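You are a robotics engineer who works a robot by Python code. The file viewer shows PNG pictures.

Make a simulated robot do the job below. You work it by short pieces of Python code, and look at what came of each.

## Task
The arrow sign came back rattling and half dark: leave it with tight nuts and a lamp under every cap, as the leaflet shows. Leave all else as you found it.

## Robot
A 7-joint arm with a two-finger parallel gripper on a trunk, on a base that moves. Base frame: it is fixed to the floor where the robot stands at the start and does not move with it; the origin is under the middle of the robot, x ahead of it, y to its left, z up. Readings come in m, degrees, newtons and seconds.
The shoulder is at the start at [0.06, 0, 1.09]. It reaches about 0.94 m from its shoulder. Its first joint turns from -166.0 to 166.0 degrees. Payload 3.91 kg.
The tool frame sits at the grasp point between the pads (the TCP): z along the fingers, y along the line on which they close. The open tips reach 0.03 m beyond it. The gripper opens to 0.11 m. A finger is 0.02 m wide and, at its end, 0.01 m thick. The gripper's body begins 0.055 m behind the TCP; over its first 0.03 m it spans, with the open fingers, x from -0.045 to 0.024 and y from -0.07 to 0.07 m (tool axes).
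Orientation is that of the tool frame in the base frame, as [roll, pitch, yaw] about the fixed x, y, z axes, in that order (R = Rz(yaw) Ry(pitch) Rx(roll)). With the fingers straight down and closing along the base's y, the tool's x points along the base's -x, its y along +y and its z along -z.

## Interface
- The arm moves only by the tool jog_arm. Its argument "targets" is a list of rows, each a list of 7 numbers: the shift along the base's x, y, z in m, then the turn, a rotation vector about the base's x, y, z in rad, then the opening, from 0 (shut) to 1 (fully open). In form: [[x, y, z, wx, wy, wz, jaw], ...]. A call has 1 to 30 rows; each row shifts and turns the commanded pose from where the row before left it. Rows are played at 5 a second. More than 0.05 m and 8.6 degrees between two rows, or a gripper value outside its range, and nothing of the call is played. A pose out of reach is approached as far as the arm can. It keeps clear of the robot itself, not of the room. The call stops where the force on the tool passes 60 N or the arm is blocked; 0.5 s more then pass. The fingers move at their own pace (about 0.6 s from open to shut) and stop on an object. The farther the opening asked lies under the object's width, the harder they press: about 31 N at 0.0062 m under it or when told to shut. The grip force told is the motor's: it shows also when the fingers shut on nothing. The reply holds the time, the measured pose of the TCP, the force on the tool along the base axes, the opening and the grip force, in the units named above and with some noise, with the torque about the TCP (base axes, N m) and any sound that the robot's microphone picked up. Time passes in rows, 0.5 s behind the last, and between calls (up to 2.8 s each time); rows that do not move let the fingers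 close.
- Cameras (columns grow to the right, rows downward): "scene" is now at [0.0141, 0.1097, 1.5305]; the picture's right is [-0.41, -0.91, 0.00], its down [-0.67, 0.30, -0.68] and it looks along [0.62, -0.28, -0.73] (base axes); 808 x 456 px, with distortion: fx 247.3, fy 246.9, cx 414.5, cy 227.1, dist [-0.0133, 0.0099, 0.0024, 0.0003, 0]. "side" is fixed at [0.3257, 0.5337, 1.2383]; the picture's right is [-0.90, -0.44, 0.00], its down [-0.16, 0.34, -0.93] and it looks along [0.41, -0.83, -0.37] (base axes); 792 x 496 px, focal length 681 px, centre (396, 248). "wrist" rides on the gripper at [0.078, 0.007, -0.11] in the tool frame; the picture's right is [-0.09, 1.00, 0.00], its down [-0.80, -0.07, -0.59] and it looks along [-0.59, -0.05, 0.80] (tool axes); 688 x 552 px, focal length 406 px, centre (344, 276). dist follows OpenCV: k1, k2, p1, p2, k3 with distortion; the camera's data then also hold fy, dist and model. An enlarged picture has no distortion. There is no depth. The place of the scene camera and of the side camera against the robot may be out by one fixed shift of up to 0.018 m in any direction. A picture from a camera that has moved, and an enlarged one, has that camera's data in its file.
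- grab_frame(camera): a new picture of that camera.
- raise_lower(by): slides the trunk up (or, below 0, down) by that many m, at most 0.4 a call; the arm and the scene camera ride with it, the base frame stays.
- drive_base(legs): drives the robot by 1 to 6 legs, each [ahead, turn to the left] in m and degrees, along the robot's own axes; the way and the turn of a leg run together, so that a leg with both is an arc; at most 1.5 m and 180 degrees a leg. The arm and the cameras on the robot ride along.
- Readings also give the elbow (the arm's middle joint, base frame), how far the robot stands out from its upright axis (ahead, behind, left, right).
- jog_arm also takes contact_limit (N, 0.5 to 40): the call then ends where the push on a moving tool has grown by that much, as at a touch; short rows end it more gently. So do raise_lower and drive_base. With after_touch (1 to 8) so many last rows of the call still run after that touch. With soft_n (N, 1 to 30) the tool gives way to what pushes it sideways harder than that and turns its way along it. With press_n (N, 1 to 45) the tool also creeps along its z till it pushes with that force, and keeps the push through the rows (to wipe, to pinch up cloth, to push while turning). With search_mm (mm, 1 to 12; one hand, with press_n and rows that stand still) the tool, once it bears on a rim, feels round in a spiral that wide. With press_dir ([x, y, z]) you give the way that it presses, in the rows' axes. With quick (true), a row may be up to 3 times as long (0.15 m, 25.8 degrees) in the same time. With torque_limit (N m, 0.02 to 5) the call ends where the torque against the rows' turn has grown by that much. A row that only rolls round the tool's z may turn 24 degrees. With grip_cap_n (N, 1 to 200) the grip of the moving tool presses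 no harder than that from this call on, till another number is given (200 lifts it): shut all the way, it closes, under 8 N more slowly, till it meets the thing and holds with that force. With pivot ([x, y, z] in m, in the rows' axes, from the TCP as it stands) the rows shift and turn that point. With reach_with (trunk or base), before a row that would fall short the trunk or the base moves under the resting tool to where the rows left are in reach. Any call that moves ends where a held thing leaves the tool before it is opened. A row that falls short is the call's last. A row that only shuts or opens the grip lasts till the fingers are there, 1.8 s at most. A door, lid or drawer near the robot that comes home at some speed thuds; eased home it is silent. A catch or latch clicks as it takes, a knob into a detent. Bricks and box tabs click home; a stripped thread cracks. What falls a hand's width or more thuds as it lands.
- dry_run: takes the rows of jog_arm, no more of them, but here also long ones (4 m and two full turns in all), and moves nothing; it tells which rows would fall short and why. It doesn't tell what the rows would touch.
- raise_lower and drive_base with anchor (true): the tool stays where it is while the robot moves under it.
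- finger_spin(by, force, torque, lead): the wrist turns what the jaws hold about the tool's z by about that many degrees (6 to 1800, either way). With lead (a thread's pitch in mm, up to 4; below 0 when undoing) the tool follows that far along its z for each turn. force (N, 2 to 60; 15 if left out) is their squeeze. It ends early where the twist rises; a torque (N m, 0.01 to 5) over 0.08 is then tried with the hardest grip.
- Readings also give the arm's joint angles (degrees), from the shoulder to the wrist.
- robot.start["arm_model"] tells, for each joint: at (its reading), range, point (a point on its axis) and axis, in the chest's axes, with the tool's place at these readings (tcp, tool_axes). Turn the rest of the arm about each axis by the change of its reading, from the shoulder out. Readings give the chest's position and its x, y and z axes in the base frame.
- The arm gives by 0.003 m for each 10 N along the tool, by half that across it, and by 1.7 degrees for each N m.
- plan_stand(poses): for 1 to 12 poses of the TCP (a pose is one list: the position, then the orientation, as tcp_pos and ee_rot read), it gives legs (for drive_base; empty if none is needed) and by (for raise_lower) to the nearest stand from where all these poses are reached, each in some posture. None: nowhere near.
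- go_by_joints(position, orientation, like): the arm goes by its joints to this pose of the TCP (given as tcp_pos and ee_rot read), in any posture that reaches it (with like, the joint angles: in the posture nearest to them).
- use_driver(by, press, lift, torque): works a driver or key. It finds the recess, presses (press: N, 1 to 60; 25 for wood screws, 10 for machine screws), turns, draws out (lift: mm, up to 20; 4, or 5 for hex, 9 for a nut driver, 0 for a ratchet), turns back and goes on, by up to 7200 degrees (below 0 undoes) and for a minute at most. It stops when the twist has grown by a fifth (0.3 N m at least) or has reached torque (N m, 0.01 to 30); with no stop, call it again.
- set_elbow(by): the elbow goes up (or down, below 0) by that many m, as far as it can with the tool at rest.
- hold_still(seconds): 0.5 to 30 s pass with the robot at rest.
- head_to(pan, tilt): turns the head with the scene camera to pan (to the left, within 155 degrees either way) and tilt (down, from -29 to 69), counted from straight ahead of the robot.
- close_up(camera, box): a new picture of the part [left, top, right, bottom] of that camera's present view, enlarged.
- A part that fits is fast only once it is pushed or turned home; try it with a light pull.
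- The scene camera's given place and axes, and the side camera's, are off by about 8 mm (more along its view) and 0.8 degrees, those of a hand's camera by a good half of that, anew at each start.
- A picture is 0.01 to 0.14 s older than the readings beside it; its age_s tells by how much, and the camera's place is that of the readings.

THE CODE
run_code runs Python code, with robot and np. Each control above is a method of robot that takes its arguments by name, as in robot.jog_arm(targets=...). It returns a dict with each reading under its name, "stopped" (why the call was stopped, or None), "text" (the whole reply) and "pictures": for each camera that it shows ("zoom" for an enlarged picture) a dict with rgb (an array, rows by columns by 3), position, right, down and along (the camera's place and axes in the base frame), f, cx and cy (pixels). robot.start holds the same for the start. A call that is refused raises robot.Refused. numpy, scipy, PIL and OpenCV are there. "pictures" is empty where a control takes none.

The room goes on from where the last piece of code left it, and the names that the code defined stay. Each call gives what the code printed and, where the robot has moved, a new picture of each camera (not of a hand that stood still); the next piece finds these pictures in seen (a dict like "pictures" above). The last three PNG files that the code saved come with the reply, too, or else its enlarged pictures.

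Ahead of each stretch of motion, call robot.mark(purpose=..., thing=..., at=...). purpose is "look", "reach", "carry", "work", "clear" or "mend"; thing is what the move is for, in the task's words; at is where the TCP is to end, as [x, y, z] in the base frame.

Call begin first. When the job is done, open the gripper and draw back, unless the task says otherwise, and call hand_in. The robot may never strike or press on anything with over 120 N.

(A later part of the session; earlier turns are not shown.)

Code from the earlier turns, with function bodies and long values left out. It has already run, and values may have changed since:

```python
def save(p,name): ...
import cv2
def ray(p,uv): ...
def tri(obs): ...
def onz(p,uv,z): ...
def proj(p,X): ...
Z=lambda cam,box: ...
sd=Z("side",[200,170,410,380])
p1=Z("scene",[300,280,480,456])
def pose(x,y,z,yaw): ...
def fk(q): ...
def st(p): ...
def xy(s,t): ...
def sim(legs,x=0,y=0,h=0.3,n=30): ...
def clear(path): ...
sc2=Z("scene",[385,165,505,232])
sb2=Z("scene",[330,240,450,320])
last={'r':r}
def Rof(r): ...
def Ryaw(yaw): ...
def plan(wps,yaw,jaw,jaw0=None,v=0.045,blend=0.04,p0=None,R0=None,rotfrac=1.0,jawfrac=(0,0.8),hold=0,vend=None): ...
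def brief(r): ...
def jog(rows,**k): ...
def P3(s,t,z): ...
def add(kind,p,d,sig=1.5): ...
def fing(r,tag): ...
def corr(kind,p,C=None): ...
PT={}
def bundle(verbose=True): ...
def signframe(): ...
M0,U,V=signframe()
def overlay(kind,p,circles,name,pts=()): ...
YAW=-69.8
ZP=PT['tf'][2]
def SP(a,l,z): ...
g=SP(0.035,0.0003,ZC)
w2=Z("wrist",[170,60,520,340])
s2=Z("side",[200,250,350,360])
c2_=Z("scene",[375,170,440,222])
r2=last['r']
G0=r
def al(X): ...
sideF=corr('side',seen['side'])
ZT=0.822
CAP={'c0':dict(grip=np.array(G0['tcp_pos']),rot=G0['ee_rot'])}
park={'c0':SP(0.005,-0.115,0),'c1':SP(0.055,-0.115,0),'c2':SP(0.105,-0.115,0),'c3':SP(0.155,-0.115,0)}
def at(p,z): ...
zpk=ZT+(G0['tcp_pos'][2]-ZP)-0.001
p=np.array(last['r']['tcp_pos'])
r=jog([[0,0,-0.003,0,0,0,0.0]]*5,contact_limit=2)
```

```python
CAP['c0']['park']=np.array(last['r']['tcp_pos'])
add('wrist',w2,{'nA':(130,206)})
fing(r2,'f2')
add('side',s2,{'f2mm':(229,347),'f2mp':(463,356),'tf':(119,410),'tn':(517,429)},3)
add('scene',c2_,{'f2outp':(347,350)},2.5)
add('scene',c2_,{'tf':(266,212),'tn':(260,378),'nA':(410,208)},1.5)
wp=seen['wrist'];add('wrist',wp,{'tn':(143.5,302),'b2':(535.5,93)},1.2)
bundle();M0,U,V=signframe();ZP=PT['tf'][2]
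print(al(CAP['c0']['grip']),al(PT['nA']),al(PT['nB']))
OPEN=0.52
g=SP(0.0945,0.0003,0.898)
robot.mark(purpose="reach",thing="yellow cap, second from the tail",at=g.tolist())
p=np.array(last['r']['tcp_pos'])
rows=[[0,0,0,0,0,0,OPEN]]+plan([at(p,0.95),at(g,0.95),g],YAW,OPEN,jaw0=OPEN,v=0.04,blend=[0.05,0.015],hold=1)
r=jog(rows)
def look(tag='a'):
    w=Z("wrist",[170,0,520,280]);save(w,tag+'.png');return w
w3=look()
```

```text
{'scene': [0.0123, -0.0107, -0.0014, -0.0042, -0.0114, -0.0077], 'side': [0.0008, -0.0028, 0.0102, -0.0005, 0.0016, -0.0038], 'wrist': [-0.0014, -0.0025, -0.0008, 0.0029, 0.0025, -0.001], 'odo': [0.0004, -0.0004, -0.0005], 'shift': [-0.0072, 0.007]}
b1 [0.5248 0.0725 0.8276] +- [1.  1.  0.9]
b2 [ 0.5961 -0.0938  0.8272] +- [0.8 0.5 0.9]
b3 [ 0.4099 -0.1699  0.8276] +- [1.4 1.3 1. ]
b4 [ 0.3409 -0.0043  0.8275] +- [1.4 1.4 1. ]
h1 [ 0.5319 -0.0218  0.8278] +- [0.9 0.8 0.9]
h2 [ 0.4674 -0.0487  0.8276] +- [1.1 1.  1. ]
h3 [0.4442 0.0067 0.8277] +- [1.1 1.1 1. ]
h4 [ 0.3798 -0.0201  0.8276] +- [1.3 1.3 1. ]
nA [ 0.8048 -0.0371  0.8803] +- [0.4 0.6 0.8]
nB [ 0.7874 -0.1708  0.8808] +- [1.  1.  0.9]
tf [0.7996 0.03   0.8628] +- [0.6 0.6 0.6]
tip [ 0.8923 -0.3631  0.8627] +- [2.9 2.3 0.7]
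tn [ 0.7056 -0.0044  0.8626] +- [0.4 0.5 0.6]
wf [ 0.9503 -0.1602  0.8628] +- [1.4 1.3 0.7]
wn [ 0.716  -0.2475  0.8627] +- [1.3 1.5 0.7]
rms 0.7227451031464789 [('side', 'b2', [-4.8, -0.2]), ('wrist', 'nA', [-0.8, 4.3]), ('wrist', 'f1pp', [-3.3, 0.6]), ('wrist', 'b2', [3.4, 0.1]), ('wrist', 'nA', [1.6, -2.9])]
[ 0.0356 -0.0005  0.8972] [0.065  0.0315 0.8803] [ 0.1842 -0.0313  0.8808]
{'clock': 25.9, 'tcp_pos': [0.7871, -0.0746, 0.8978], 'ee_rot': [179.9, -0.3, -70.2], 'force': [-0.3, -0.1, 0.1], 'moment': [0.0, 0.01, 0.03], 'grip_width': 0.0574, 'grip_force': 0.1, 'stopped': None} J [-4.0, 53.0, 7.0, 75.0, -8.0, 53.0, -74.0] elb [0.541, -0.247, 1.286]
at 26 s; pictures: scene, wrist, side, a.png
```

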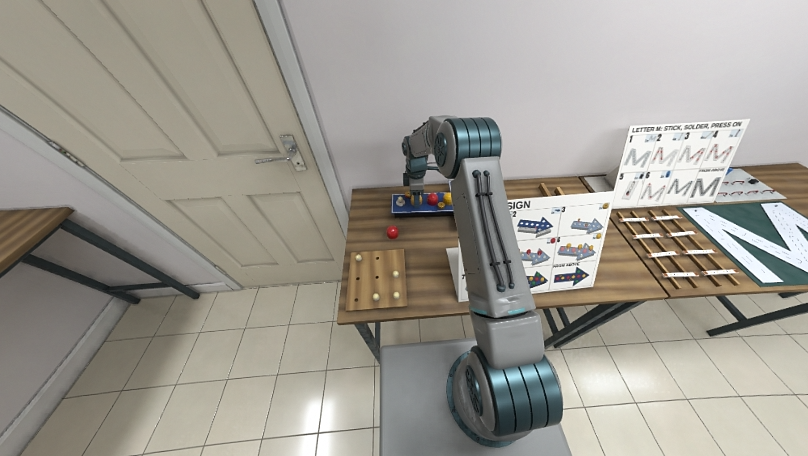

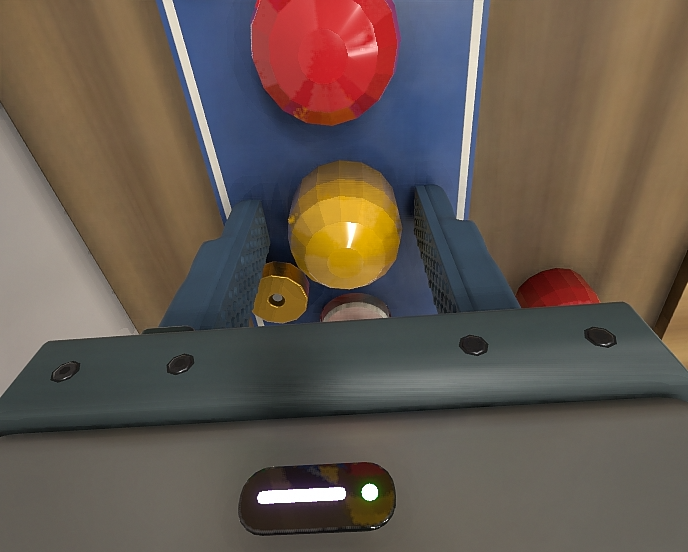

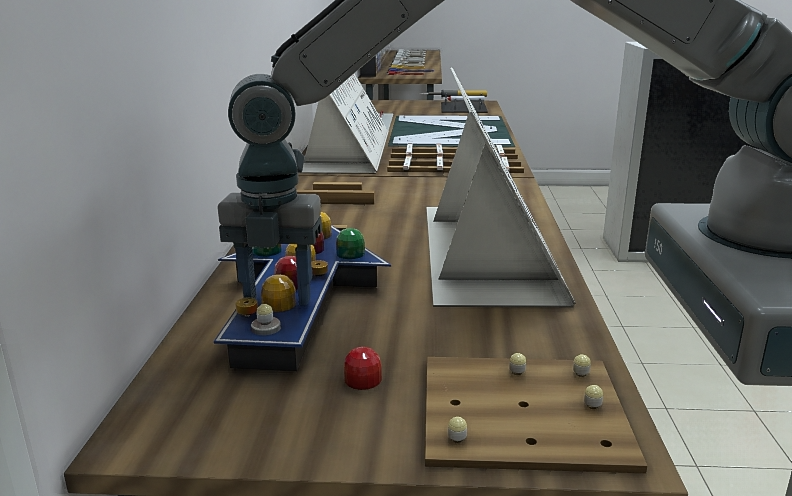

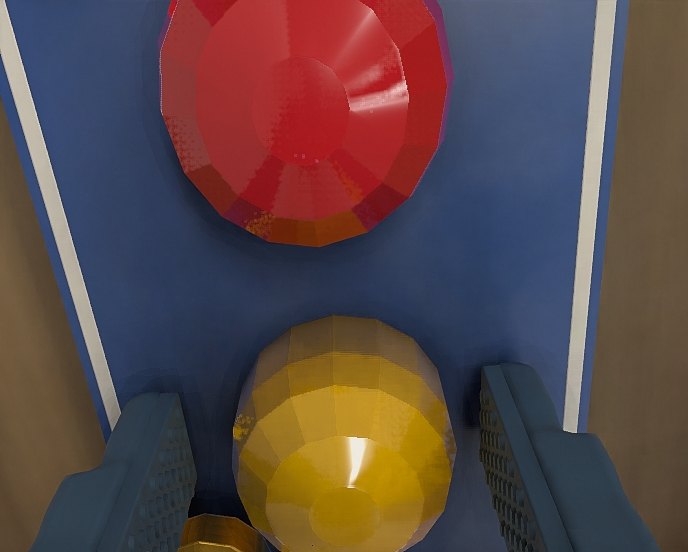

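```python
print(al(last['r']['tcp_pos']))
sdn=Z("side",[200,170,410,380])
a=sd['rgb'].astype(np.float32);b=sdn['rgb'].astype(np.float32)
def shift(a,b,box,m=10):
    x0,y0,x1,y1=box
    A=cv2.cvtColor(a.astype(np.uint8),cv2.COLOR_RGB2GRAY).astype(np.float32);B=cv2.cvtColor(b.astype(np.uint8),cv2.COLOR_RGB2GRAY).astype(np.float32)
    res=cv2.matchTemplate(B[y0-m:y1+m,x0-m:x1+m],A[y0:y1,x0:x1],cv2.TM_CCOEFF_NORMED)
    _,mx,_,(i,j)=cv2.minMaxLoc(res)
    def sub(v,k): return 0 if k in(0,len(v)-1) else 0.5*(v[k-1]-v[k+1])/(v[k-1]-2*v[k]+v[k+1])
    return round(float(i-m+sub(res[j],i)),2),round(float(j-m+sub(res[:,i],j)),2),round(mx,3)
BOX={'tf':(170,385,215,420),'tn':(365,390,410,425),'wn':(565,205,610,235),'wf':(180,195,225,222),'baseL':(205,440,240,480),'baseR':(360,445,395,485),'baseW':(545,250,580,290),'gnear':(470,130,545,215),'ref':(675,75,715,125)}
for k,bx in BOX.items(): print(k,shift(a,b,bx))
def capmask(p,col):
    h=cv2.cvtColor(p['rgb'].astype(np.uint8),cv2.COLOR_RGB2HSV);H,S,Vv=h[...,0].astype(int),h[...,1].astype(int),h[...,2]
    return H,S,Vv
save(sdn,'a.png')
```

```text
[0.0939 0.0019 0.8978]
tf (0.04, 0.02, 0.983)
tn (0.1, 0.08, 0.991)
wn (0.07, -0.03, 0.994)
wf (-0.01, 0.0, 0.997)
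baseL (0.06, -0.09, 0.991)
baseR (0.13, 0.12, 0.99)
baseW (0.04, 0.07, 0.998)
gnear (0.04, 0.0, 0.998)
ref (0.0, -0.0, 1.0)
at 26 s; pictures: a.png
```

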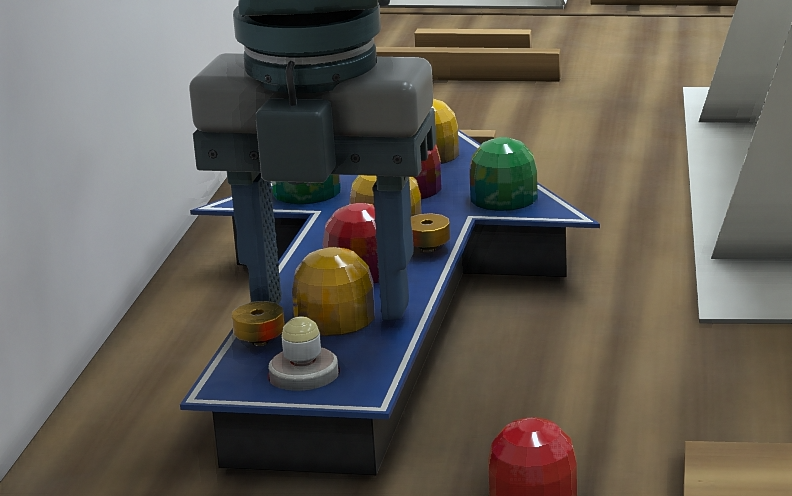

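```python
def centre_grip(target,cap=20,jaw=None):
    d=np.array(target)-np.array(last['r']['tcp_pos'])
    rows=[]
    if np.linalg.norm(d)>0.0008: rows.append([*map(float,d),0,0,0,last['jaw']])
    rows.append([0,0,0,0,0,0,0.0])
    return jog(rows,grip_cap_n=cap)
def pop(name):
    r=last['r'];CAP[name]=dict(grip=np.array(r['tcp_pos']),rot=r['ee_rot'],img=robot.grab_frame(camera='wrist')['pictures']['wrist'])
    print('grip at',al(r['tcp_pos']))
    r=jog([[0,0,0.003,0,0,0,0.0]]*3,contact_limit=12)
    return r
def parkcap(name,spot):
    zpk=CAP[name]['grip'][2]-0.0442
    p=np.array(last['r']['tcp_pos'])
    r=jog(plan([at(p,0.955),at(spot,0.955),at(spot,zpk+0.006)],YAW,0.0,v=0.035,blend=[0.018,0.045]))
    r=jog([[0,0,-0.003,0,0,0,0.0]]*4,contact_limit=2)
    CAP[name]['park']=np.array(r['tcp_pos']);return r
g=SP(0.0956,-0.0005,0.8975)
robot.mark(purpose="work",thing="yellow cap, second from the tail",at=(g+[0,0,0.009]).tolist())
centre_grip(g)
r=pop('c1')
if r['stopped'] is None and abs(r['force'][2])<2:
    robot.mark(purpose="carry",thing="yellow cap, second from the tail",at=at(park['c1'],0.853).tolist())
    parkcap('c1',park['c1'])
save(Z("side",[200,230,400,360]),'b.png')
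```

```text
{'clock': 27.0, 'tcp_pos': [0.7862, -0.0769, 0.8981], 'ee_rot': [179.9, -0.3, -70.2], 'force': [-1.5, 1.7, 0.0], 'moment': [0.03, 0.01, -0.03], 'grip_width': 0.041, 'grip_force': 18.0, 'stopped': None} J [-4.0, 53.0, 7.0, 76.0, -8.0, 52.0, -74.0] elb [0.538, -0.248, 1.289]
grip at [0.0958 0.0002 0.8981]
{'clock': 28.1, 'tcp_pos': [0.7884, -0.0763, 0.907], 'ee_rot': [180.0, -0.5, -70.1], 'force': [0.9, -0.1, -0.1], 'moment': [-0.01, -0.01, 0.0], 'grip_width': 0.041, 'grip_force': 18.5, 'stopped': None} J [-4.0, 52.0, 8.0, 75.0, -8.0, 53.0, -74.0] elb [0.538, -0.251, 1.293]
   >> ['heard: pop']
{'clock': 30.4, 'tcp_pos': [0.6609, -0.08, 0.861], 'ee_rot': [-179.9, 0.2, -70.1], 'force': [-0.1, 0.5, 0.4], 'moment': [0.0, 0.05, -0.01], 'grip_width': 0.041, 'grip_force': 18.3, 'stopped': None} J [-10.0, 44.0, 6.0, 102.0, -8.0, 34.0, -66.0] elb [0.495, -0.236, 1.337]
{'clock': 31.6, 'tcp_pos': [0.6611, -0.08, 0.8556], 'ee_rot': [-179.9, 0.1, -70.1], 'force': [-0.3, -0.2, 0.6], 'moment': [-0.03, 0.01, 0.0], 'grip_width': 0.041, 'grip_force': 18.2, 'stopped': "stopped in row 4: the force on the tool changed by as much as was asked; the commanded pose now lies on the row's line, as far along as the tool got"} J [-10.0, 45.0, 6.0, 102.0, -8.0, 33.0, -65.0] elb [0.495, -0.235, 1.333]
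   >> ["stopped in row 4: the force on the tool changed by as much as was asked; the commanded pose now lies on the row's line, as far along as the tool got"]
at 32 s; pictures: scene, wrist, side, b.png
```

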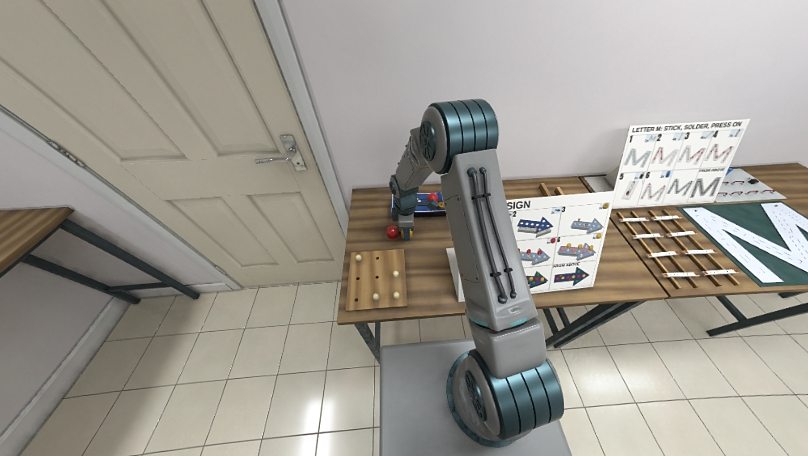

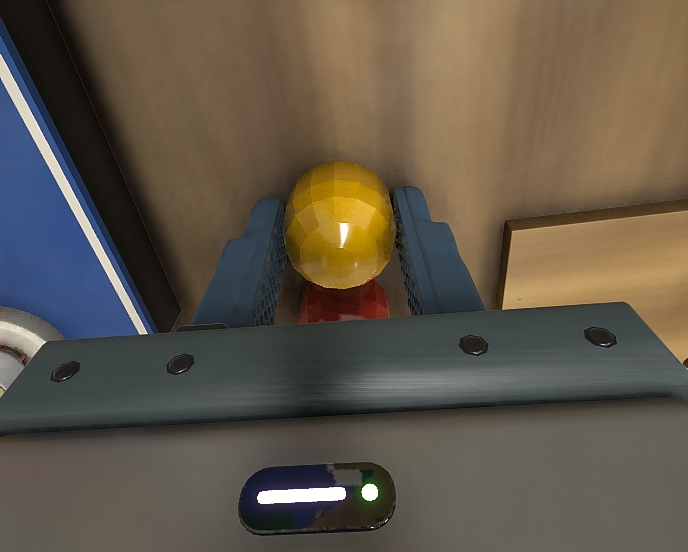

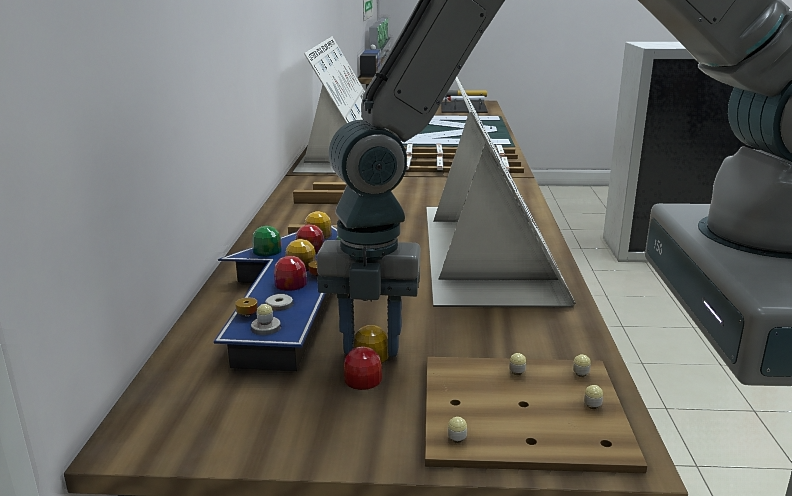

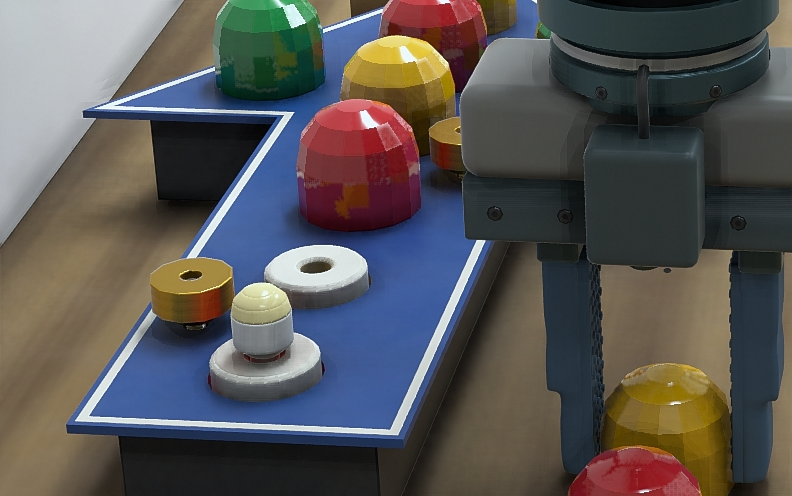

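```python
def goto_cap(g,thing,first_open=True,zt=0.95):
    robot.mark(purpose="reach",thing=thing,at=list(map(float,g)))
    p=np.array(last['r']['tcp_pos'])
    rows=([[0,0,0,0,0,0,OPEN]] if first_open else [])+plan([at(p,zt),at(g,zt),g],YAW,OPEN,jaw0=OPEN if first_open else None,v=0.04,blend=[0.05 if p[2]<0.87 else 0.015,0.015],hold=1)
    r=jog(rows);print('at',al(r['tcp_pos']));return r
g=SP(0.1556,-0.0008,0.8972)
r=goto_cap(g,"red cap, third from the tail")
w4=look()
```

```text
{'clock': 34.5, 'tcp_pos': [0.8065, -0.133, 0.8964], 'ee_rot': [179.8, 0.3, -69.6], 'force': [0.4, -0.7, 0.4], 'moment': [-0.01, 0.0, 0.01], 'grip_width': 0.0573, 'grip_force': 0.1, 'stopped': None} J [2.0, 52.0, 8.0, 78.0, -8.0, 51.0, -80.0] elb [0.553, -0.28, 1.295]
at [ 0.1554 -0.0003  0.8964]
at 34 s; pictures: scene, wrist, side, a.png
```

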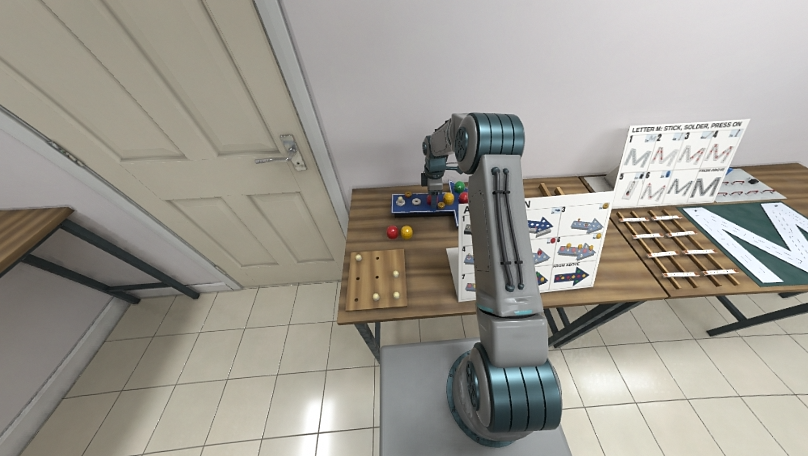

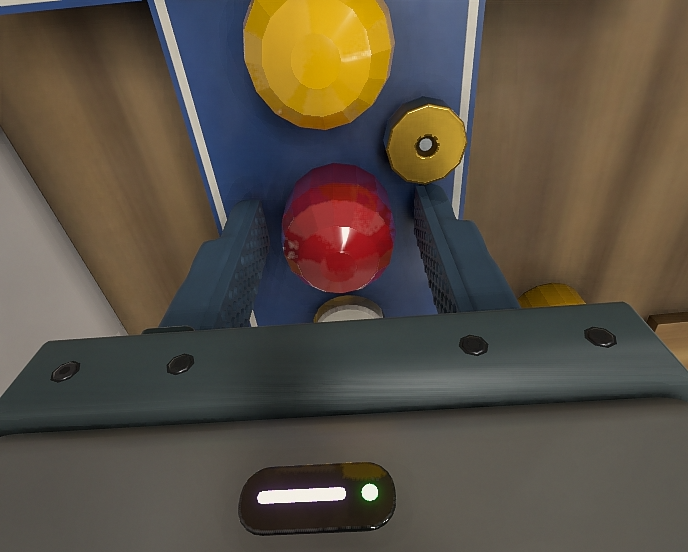

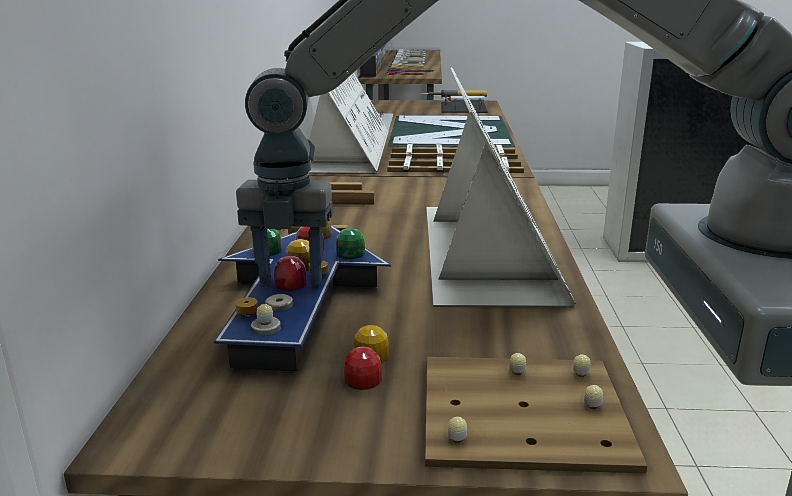

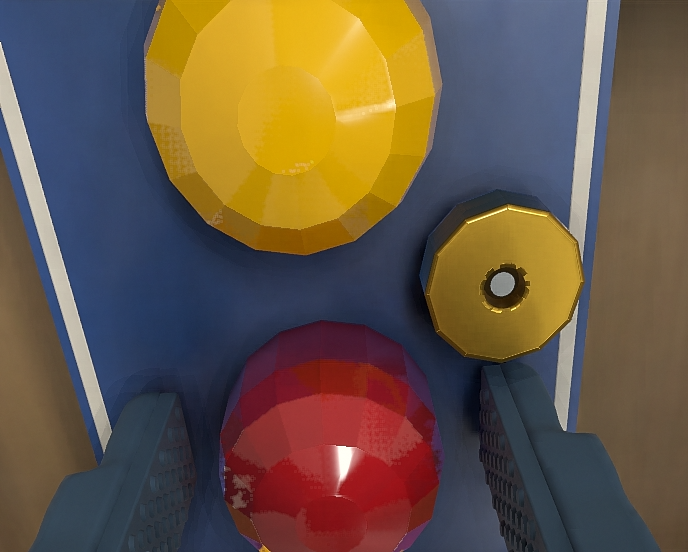

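```python
add('wrist',w4,{'nB':(505,287)})
robot.mark(purpose="work",thing="red cap, third from the tail",at=(g+[0,0,0.009]).tolist())
centre_grip(last['r']['tcp_pos'])
r=pop('c2')
assert r['stopped'] is None and abs(r['force'][2])<2
robot.mark(purpose="carry",thing="red cap, third from the tail",at=at(park['c2'],0.853).tolist())
parkcap('c2',park['c2'])
g=SP(0.2160,-0.0002,0.8972)
r=goto_cap(g,"yellow cap, fourth from the tail")
w5=look()
save(Z("side",[200,230,400,360]),'b.png')
```

```text
{'clock': 35.5, 'tcp_pos': [0.8068, -0.1327, 0.8969], 'ee_rot': [179.8, 0.2, -69.6], 'force': [0.0, -0.7, 1.7], 'moment': [-0.04, -0.04, 0.01], 'grip_width': 0.041, 'grip_force': 17.6, 'stopped': None} J [2.0, 52.0, 8.0, 78.0, -8.0, 51.0, -80.0] elb [0.553, -0.28, 1.295]
   >> ['mean force: [0.24, -0.06, 0.07]']
grip at [0.1552 0.0001 0.8969]
{'clock': 36.6, 'tcp_pos': [0.8068, -0.1328, 0.9058], 'ee_rot': [179.9, 0.2, -69.6], 'force': [-0.1, 0.1, -0.2], 'moment': [0.01, 0.01, 0.03], 'grip_width': 0.041, 'grip_force': 17.8, 'stopped': None} J [2.0, 51.0, 8.0, 78.0, -8.0, 52.0, -80.0] elb [0.546, -0.281, 1.299]
   >> ['heard: pop']
{'clock': 38.8, 'tcp_pos': [0.6809, -0.1247, 0.8589], 'ee_rot': [179.9, 0.0, -69.7], 'force': [0.8, 0.1, -0.3], 'moment': [0.0, 0.0, 0.0], 'grip_width': 0.041, 'grip_force': 18.0, 'stopped': None} J [-5.0, 44.0, 6.0, 104.0, -8.0, 33.0, -71.0] elb [0.507, -0.26, 1.339]
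{'clock': 40.1, 'tcp_pos': [0.6807, -0.1257, 0.8534], 'ee_rot': [179.9, 0.0, -69.7], 'force': [-0.3, 0.5, 2.0], 'moment': [-0.03, -0.02, 0.02], 'grip_width': 0.041, 'grip_force': 17.8, 'stopped': "stopped in row 4: the force on the tool changed by as much as was asked; the commanded pose now lies on the row's line, as far along as the tool got"} J [-5.0, 44.0, 6.0, 104.0, -8.0, 32.0, -71.0] elb [0.51, -0.263, 1.335]
   >> ["stopped in row 4: the force on the tool changed by as much as was asked; the commanded pose now lies on the row's line, as far along as the tool got"]
{'clock': 42.9, 'tcp_pos': [0.8258, -0.1896, 0.8963], 'ee_rot': [179.9, 0.0, -69.7], 'force': [0.0, -0.3, -1.1], 'moment': [0.0, 0.01, 0.0], 'grip_width': 0.0571, 'grip_force': 0.0, 'stopped': None} J [8.0, 51.0, 8.0, 79.0, -8.0, 50.0, -85.0] elb [0.559, -0.31, 1.302]
at [ 0.2152 -0.0019  0.8963]
at 43 s; pictures: scene, wrist, side, a.png, b.png
```

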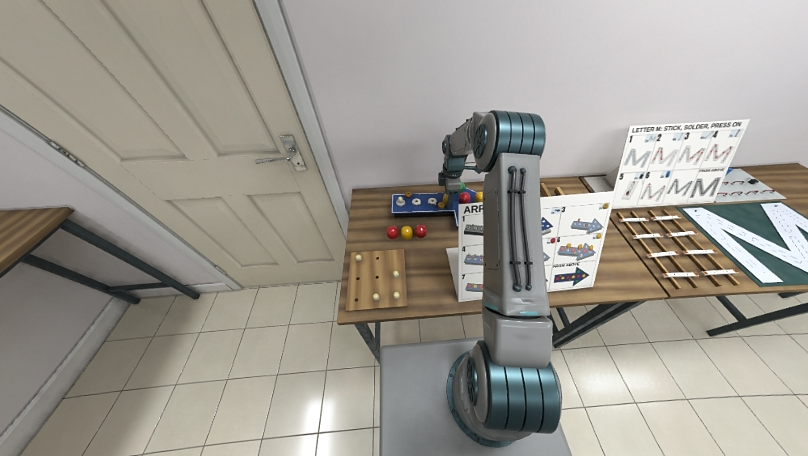

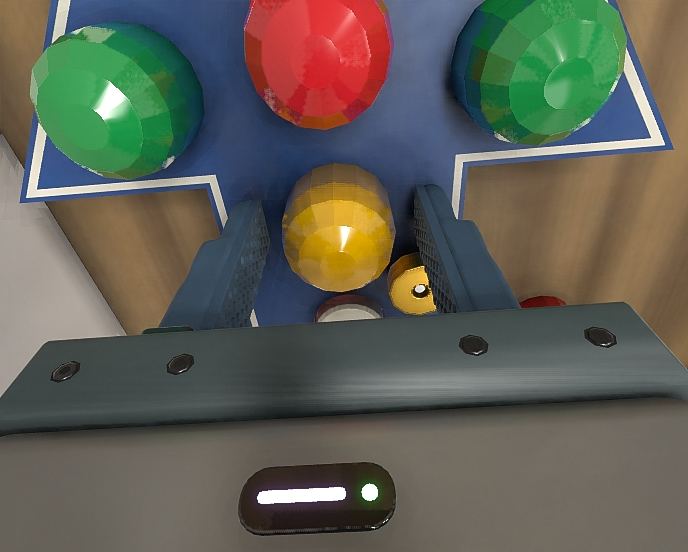

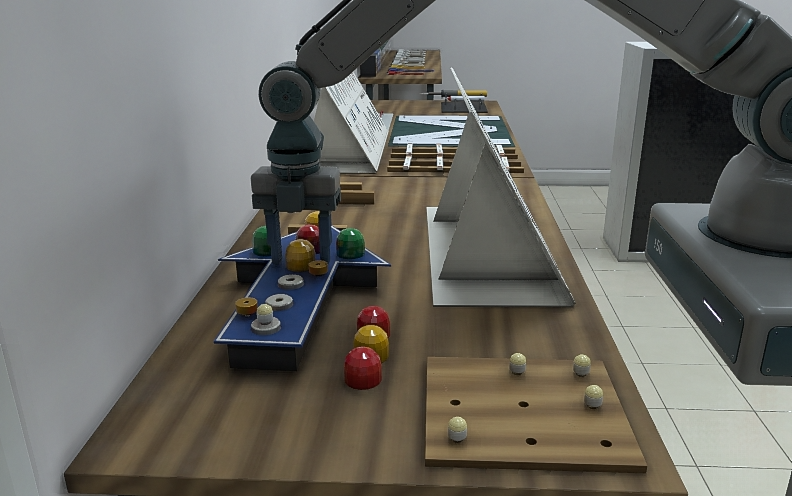

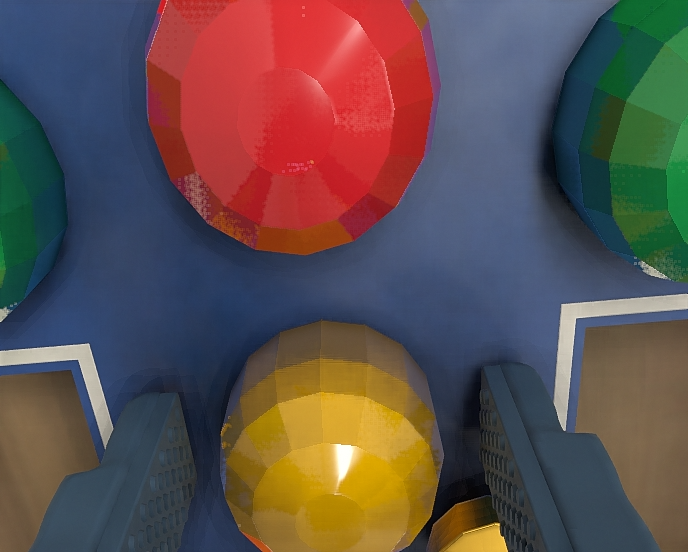

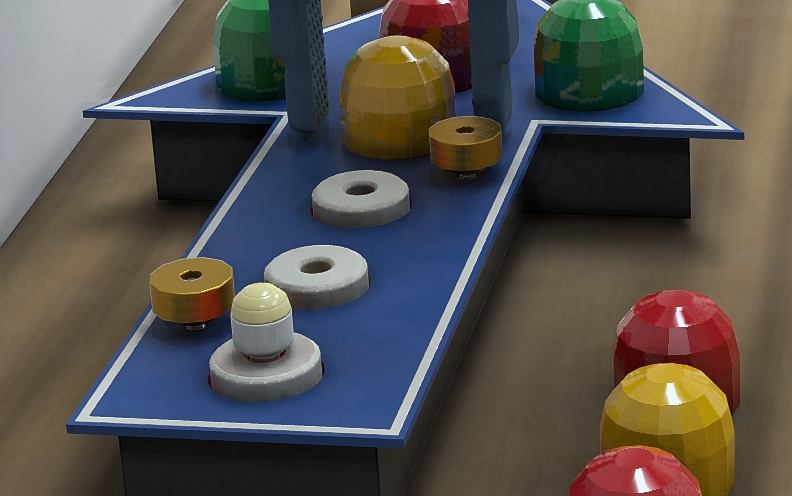

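```python
W5=seen['wrist']
add('wrist',W5,{'wf':(19.5,202),'wn':(673.5,149.5)},1.5)
robot.mark(purpose="work",thing="yellow cap, fourth from the tail",at=(g+[0,0,0.009]).tolist())
centre_grip(last['r']['tcp_pos'])
r=pop('c3')
assert r['stopped'] is None and abs(r['force'][2])<2
robot.mark(purpose="carry",thing="yellow cap, fourth from the tail",at=at(park['c3'],0.853).tolist())
parkcap('c3',park['c3'])
bundle()
M0,U,V=signframe();ZP=PT['tf'][2]
for k in CAP: print(k,al(CAP[k]['grip']),al(CAP[k]['park']))
print(al(PT['nA']),al(PT['nB']))
s5=Z("side",[225,235,345,345]);save(s5,'b.png')
```

```text
{'clock': 43.9, 'tcp_pos': [0.8261, -0.1894, 0.8963], 'ee_rot': [180.0, 0.0, -69.7], 'force': [2.4, 0.9, 0.0], 'moment': [-0.04, 0.04, -0.01], 'grip_width': 0.0409, 'grip_force': 18.9, 'stopped': None} J [8.0, 51.0, 8.0, 79.0, -8.0, 50.0, -85.0] elb [0.559, -0.31, 1.302]
   >> ['mean force: [1.0, 0.51, 0.01]']
grip at [ 0.2151 -0.0016  0.8963]
{'clock': 44.9, 'tcp_pos': [0.8262, -0.1892, 0.9067], 'ee_rot': [179.9, 0.0, -69.7], 'force': [0.3, 0.1, 0.6], 'moment': [0.01, 0.02, 0.01], 'grip_width': 0.0409, 'grip_force': 17.9, 'stopped': None} J [8.0, 50.0, 8.0, 79.0, -8.0, 51.0, -85.0] elb [0.56, -0.31, 1.303]
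   >> ['heard: pop']
{'clock': 47.2, 'tcp_pos': [0.7001, -0.1748, 0.858], 'ee_rot': [179.9, 0.0, -69.7], 'force': [-1.0, 0.1, -0.7], 'moment': [0.0, -0.02, 0.0], 'grip_width': 0.0409, 'grip_force': 18.2, 'stopped': None} J [1.0, 43.0, 6.0, 106.0, -8.0, 32.0, -77.0] elb [0.52, -0.288, 1.343]
{'clock': 48.4, 'tcp_pos': [0.6994, -0.1742, 0.8537], 'ee_rot': [179.9, 0.0, -69.7], 'force': [0.4, -0.2, 1.0], 'moment': [0.01, 0.03, 0.0], 'grip_width': 0.0409, 'grip_force': 18.2, 'stopped': "stopped in row 3: the force on the tool changed by as much as was asked; the commanded pose now lies on the row's line, as far along as the tool got"} J [1.0, 44.0, 6.0, 106.0, -8.0, 31.0, -77.0] elb [0.518, -0.287, 1.342]
   >> ["stopped in row 3: the force on the tool changed by as much as was asked; the commanded pose now lies on the row's line, as far along as the tool got"]
{'scene': [0.0111, -0.0124, 0.001, -0.0027, -0.0121, -0.008], 'side': [-0.0009, 0.0011, 0.0108, -0.0032, 0.0003, -0.0043], 'wrist': [-0.001, -0.0017, 0.0001, 0.0026, 0.0025, -0.0006], 'odo': [0.0001, 0.0001, -0.0011], 'shift': [-0.007, 0.0067]}
b1 [0.5251 0.0728 0.8276] +- [0.9 0.9 0.9]
b2 [ 0.5961 -0.0936  0.8271] +- [0.8 0.5 0.8]
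b3 [ 0.4093 -0.1696  0.8275] +- [1.1 1.3 0.9]
b4 [ 0.3407 -0.0037  0.8274] +- [1.2 1.2 0.9]
h1 [ 0.5319 -0.0215  0.8277] +- [0.8 0.8 0.8]
h2 [ 0.4673 -0.0484  0.8276] +- [0.9 1.  0.9]
h3 [0.4442 0.007  0.8277] +- [1.  0.9 0.9]
h4 [ 0.3796 -0.0196  0.8276] +- [1.1 1.1 0.9]
nA [ 0.8047 -0.0373  0.8802] +- [0.4 0.6 0.8]
nB [ 0.7869 -0.1719  0.8802] +- [0.4 0.4 0.7]
tf [0.7995 0.0298 0.8629] +- [0.5 0.6 0.6]
tip [ 0.8904 -0.3626  0.8629] +- [2.6 1.9 0.6]
tn [ 0.7055 -0.0045  0.8627] +- [0.4 0.5 0.5]
wf [ 0.9488 -0.1601  0.863 ] +- [0.6 0.8 0.6]
wn [ 0.7142 -0.2457  0.863 ] +- [0.7 0.7 0.6]
rms 0.7581542577122129 [('side', 'b2', [-5.9, -0.2]), ('wrist', 'nA', [-0.8, 3.3]), ('wrist', 'b2', [3.2, 0.1]), ('wrist', 'nA', [2.1, -4.3])]
c0 [ 0.0355 -0.0002  0.8972] [ 0.0057 -0.1174  0.853 ]
c1 [0.0957 0.0008 0.8981] [ 0.0555 -0.1177  0.8556]
c2 [0.1552 0.001  0.8969] [ 0.1052 -0.115   0.8534]
c3 [ 0.215  -0.0004  0.8963] [ 0.1572 -0.1141  0.8537]
[0.0649 0.0319 0.8802] [ 0.1851 -0.0312  0.8802]
at 48 s; pictures: scene, wrist, side, b.png
```

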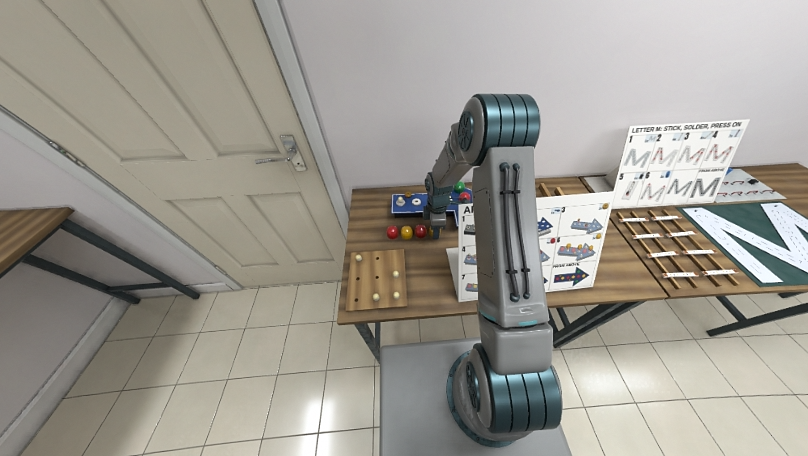

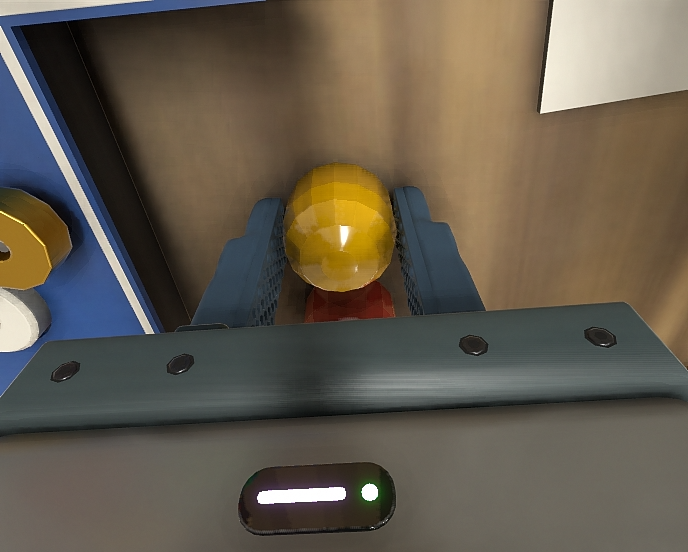

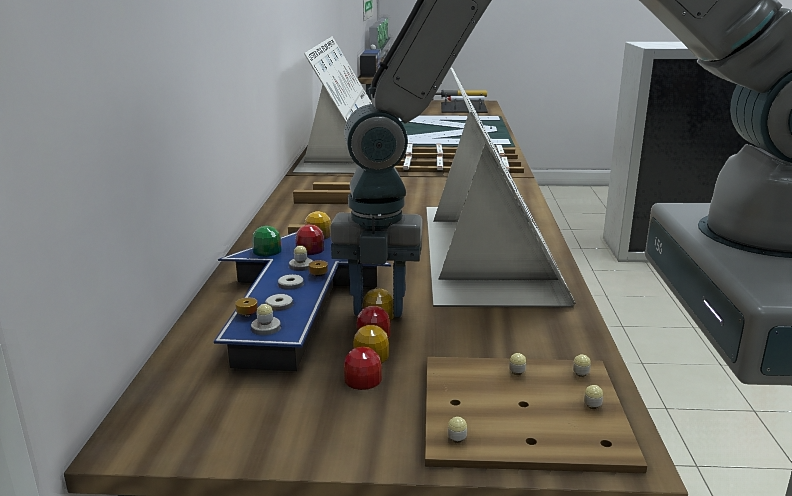

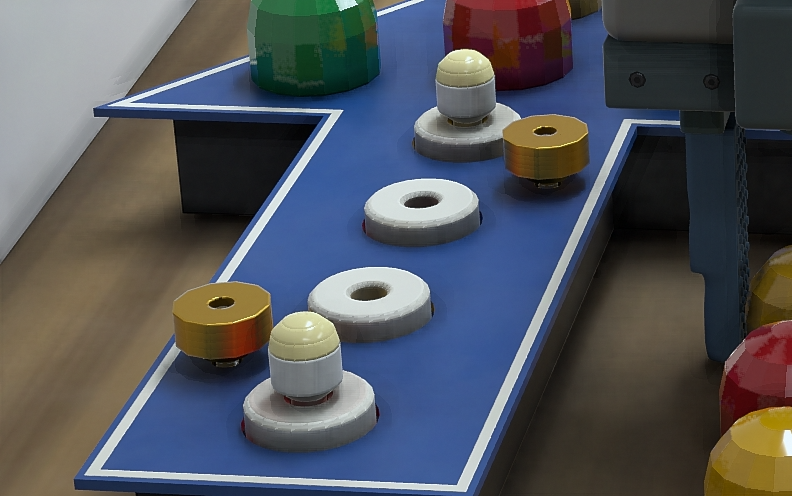

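```python
zs=0.8703
circ=[(SP(0.0353+0.06*i,0.0003,zs),0.0172) for i in range(4)]+[(SP(0.0353+0.06*i,0.0003,ZP),0.0175) for i in range(4)]+[(PT[k],0.0132) for k in('nA','nB')]+[(PT[k]-[0,0,0.0115],0.0132) for k in('nA','nB')]+[(SP(0.0353+0.06*i,0.0003,zs),0.005) for i in (1,2)]
overlay('side',s5,circ,'a.png')
q=corr('scene0',p1)
print('skirting foot',al(onz(q,(292,104),0)),al(onz(q,(372,42),0)))
sw=Z("scene",[250,250,370,330]);save(sw,'b.png')
sn=Z("scene",[388,186,440,216]);overlay('scene',sn,circ,'c.png')
```

```text
skirting foot [-0.2186  0.128   0.    ] [0.026  0.1233 0.    ]
at 48 s; pictures: a.png, b.png, c.png
```

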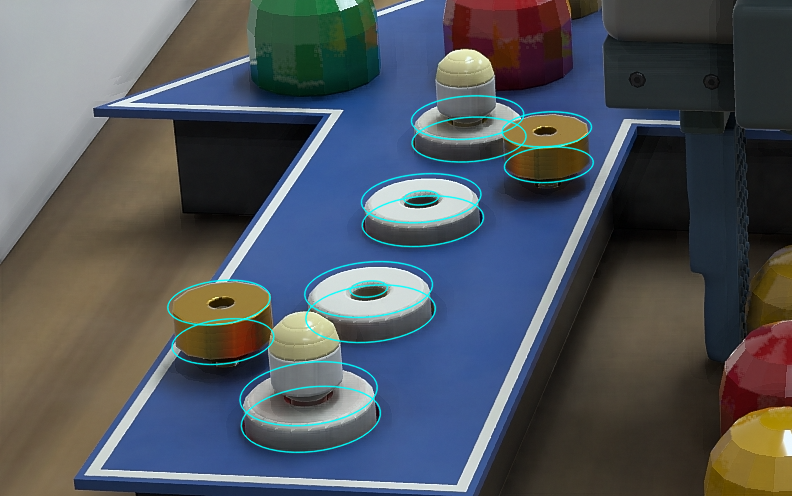

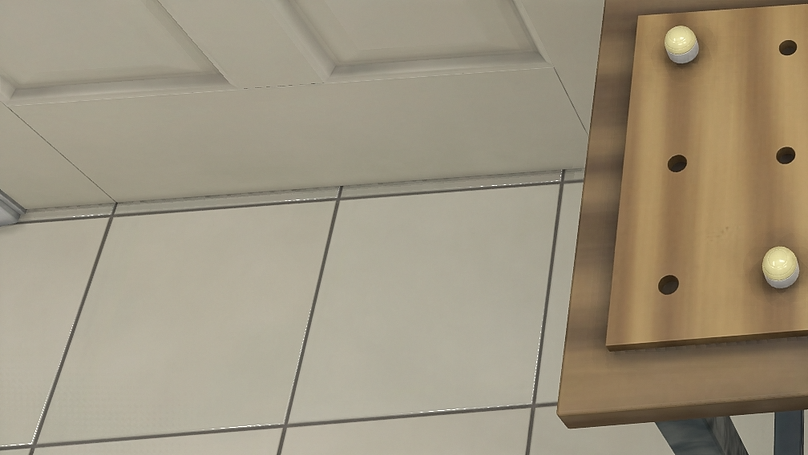

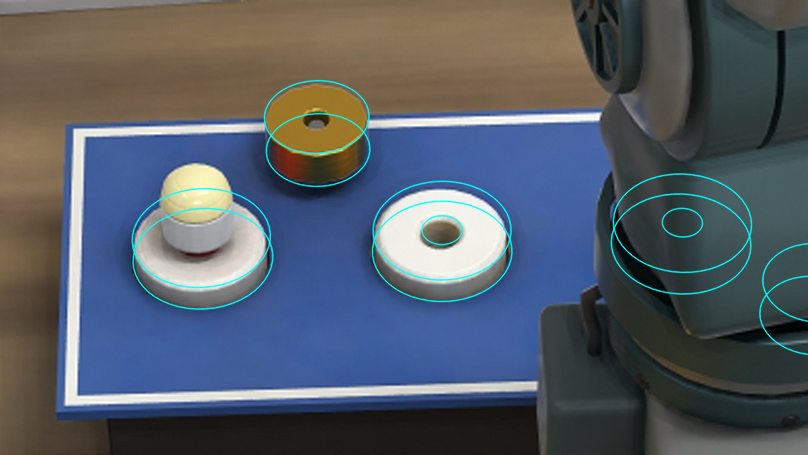

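```python
gN=at(SP(0.1853,-0.0310,0),0.9035)
robot.mark(purpose="reach",thing="near nut",at=gN.tolist())
p=np.array(last['r']['tcp_pos'])
rows=[[0,0,0,0,0,0,0.48]]+plan([at(p,0.94),at(gN,0.94),gN],YAW,0.33,jaw0=0.48,v=0.035,blend=[0.035,0.015],jawfrac=(0.35,0.75),hold=1)
r=jog(rows);print(al(r['tcp_pos']))
w6=Z("wrist",[240,130,440,290]);save(w6,'a.png')
R=Rof(r).as_matrix();T=np.array(r['tcp_pos'])
overlay('wrist',w6,[(at(T+R@[0,0,0.023],0.8802),0.013)],'a.png',[at(T,0.8802)])
save(Z("side",[265,225,375,295]),'b.png')
```

```text
{'clock': 50.9, 'tcp_pos': [0.7862, -0.1697, 0.9002], 'ee_rot': [-179.9, 0.2, -70.1], 'force': [0.9, -1.0, 0.1], 'moment': [-0.02, 0.02, 0.01], 'grip_width': 0.036, 'grip_force': 0.1, 'stopped': None} J [5.0, 47.0, 8.0, 87.0, -8.0, 46.0, -81.0] elb [0.539, -0.301, 1.322]
[ 0.1828 -0.0311  0.9002]
at 51 s; pictures: scene, wrist, side, a.png, b.png
```

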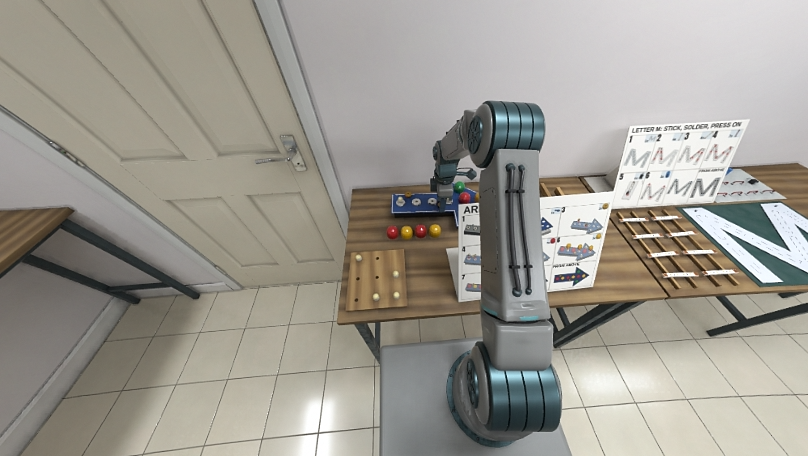

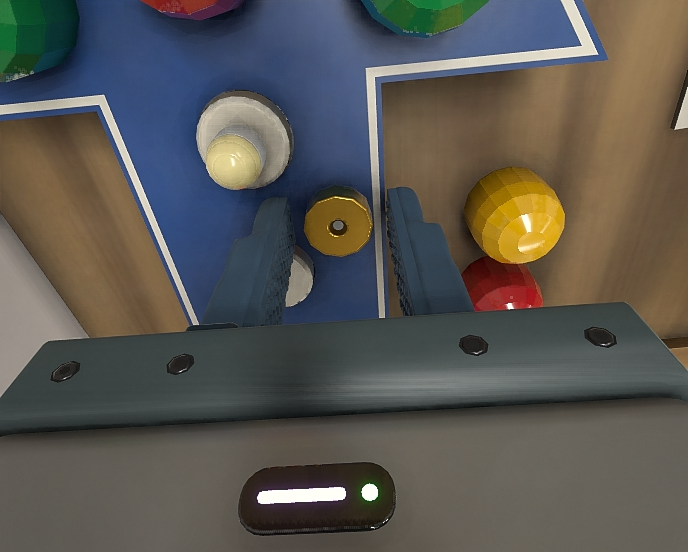

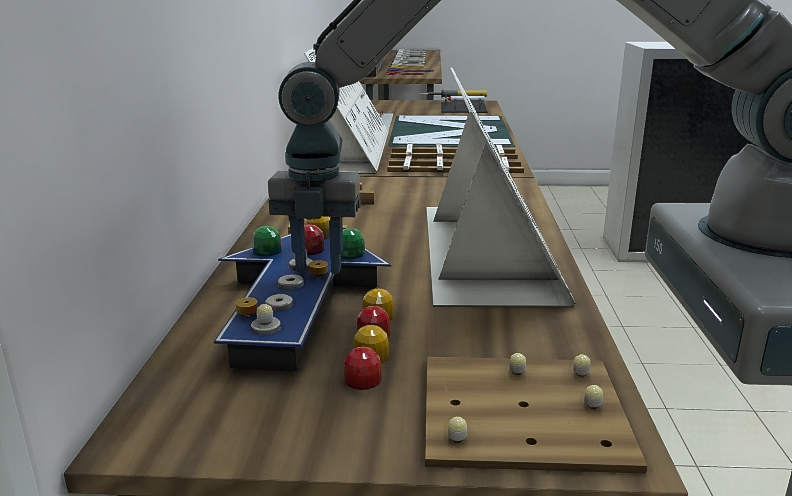

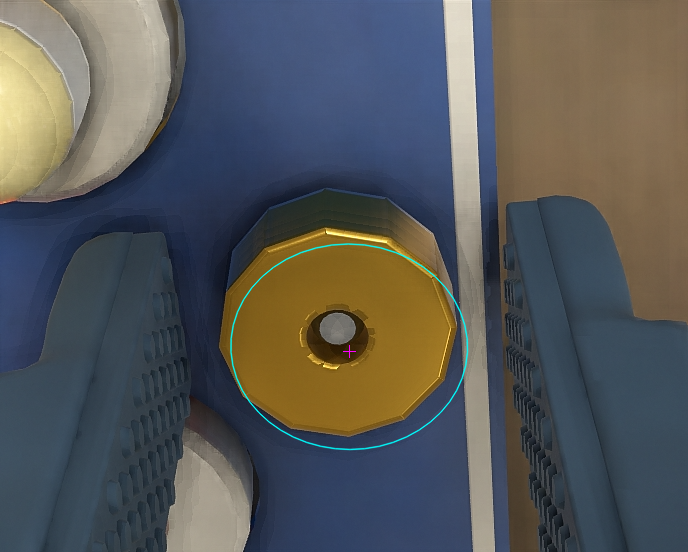

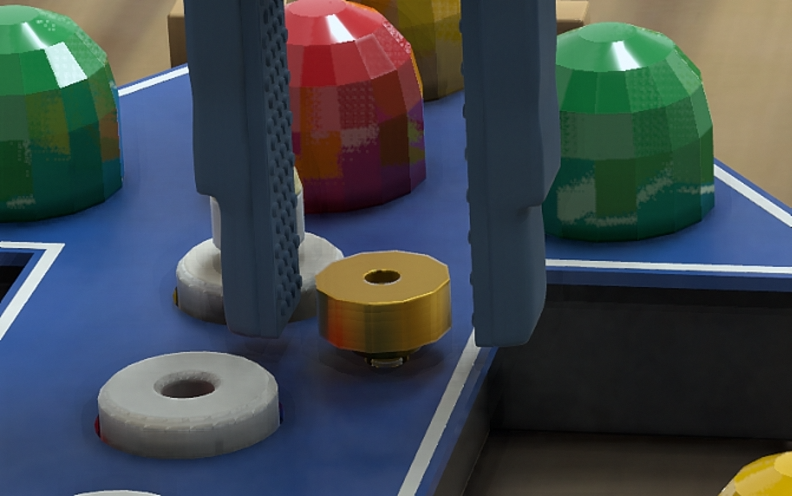

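```python
d=0.0019*U+0.0011*V+np.array([0,0,0.0027])
r=jog([[*map(float,d),0,0,0,0.31]]);print(al(r['tcp_pos']))
w7=Z("wrist",[240,130,440,290]);T=np.array(r['tcp_pos'])
overlay('wrist',w7,[(at(T,0.8802),0.013)],'a.png',[at(T,0.8802)])
nb0=Z("side",[265,225,375,295])
robot.mark(purpose="work",thing="near nut",at=list(r['tcp_pos']))
r=robot.finger_spin(by=360,force=15,lead=0.5);last['r']=r;last['jaw']=r['grip_width']/0.11;brief(r);print(al(r['tcp_pos']))
nb1=Z("side",[265,225,375,295]);save(nb1,'b.png')
```

```text
{'clock': 52.0, 'tcp_pos': [0.788, -0.1716, 0.9039], 'ee_rot': [-179.9, 0.2, -70.1], 'force': [0.0, -0.7, 0.8], 'moment': [-0.01, 0.0, -0.03], 'grip_width': 0.0339, 'grip_force': 0.0, 'stopped': None} J [5.0, 47.0, 8.0, 87.0, -8.0, 46.0, -81.0] elb [0.54, -0.301, 1.322]
[ 0.1852 -0.0301  0.9039]
{'clock': 69.7, 'tcp_pos': [0.788, -0.1718, 0.9047], 'ee_rot': [179.8, 0.1, 109.9], 'force': [1.0, -0.1, -0.4], 'moment': [0.0, 0.04, -0.02], 'grip_width': 0.0392, 'grip_force': 0.0, 'stopped': None} J [-18.0, 50.0, -28.0, 87.0, 28.0, 49.0, 74.0] elb [0.502, -0.207, 1.311]
   >> ['mean force: [-0.07, 0.04, -0.36]', 'fingers rolled: 360.0', 'strokes: 3']
[ 0.1854 -0.0301  0.9047]
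at 70 s; pictures: scene, wrist, side, a.png, b.png
```

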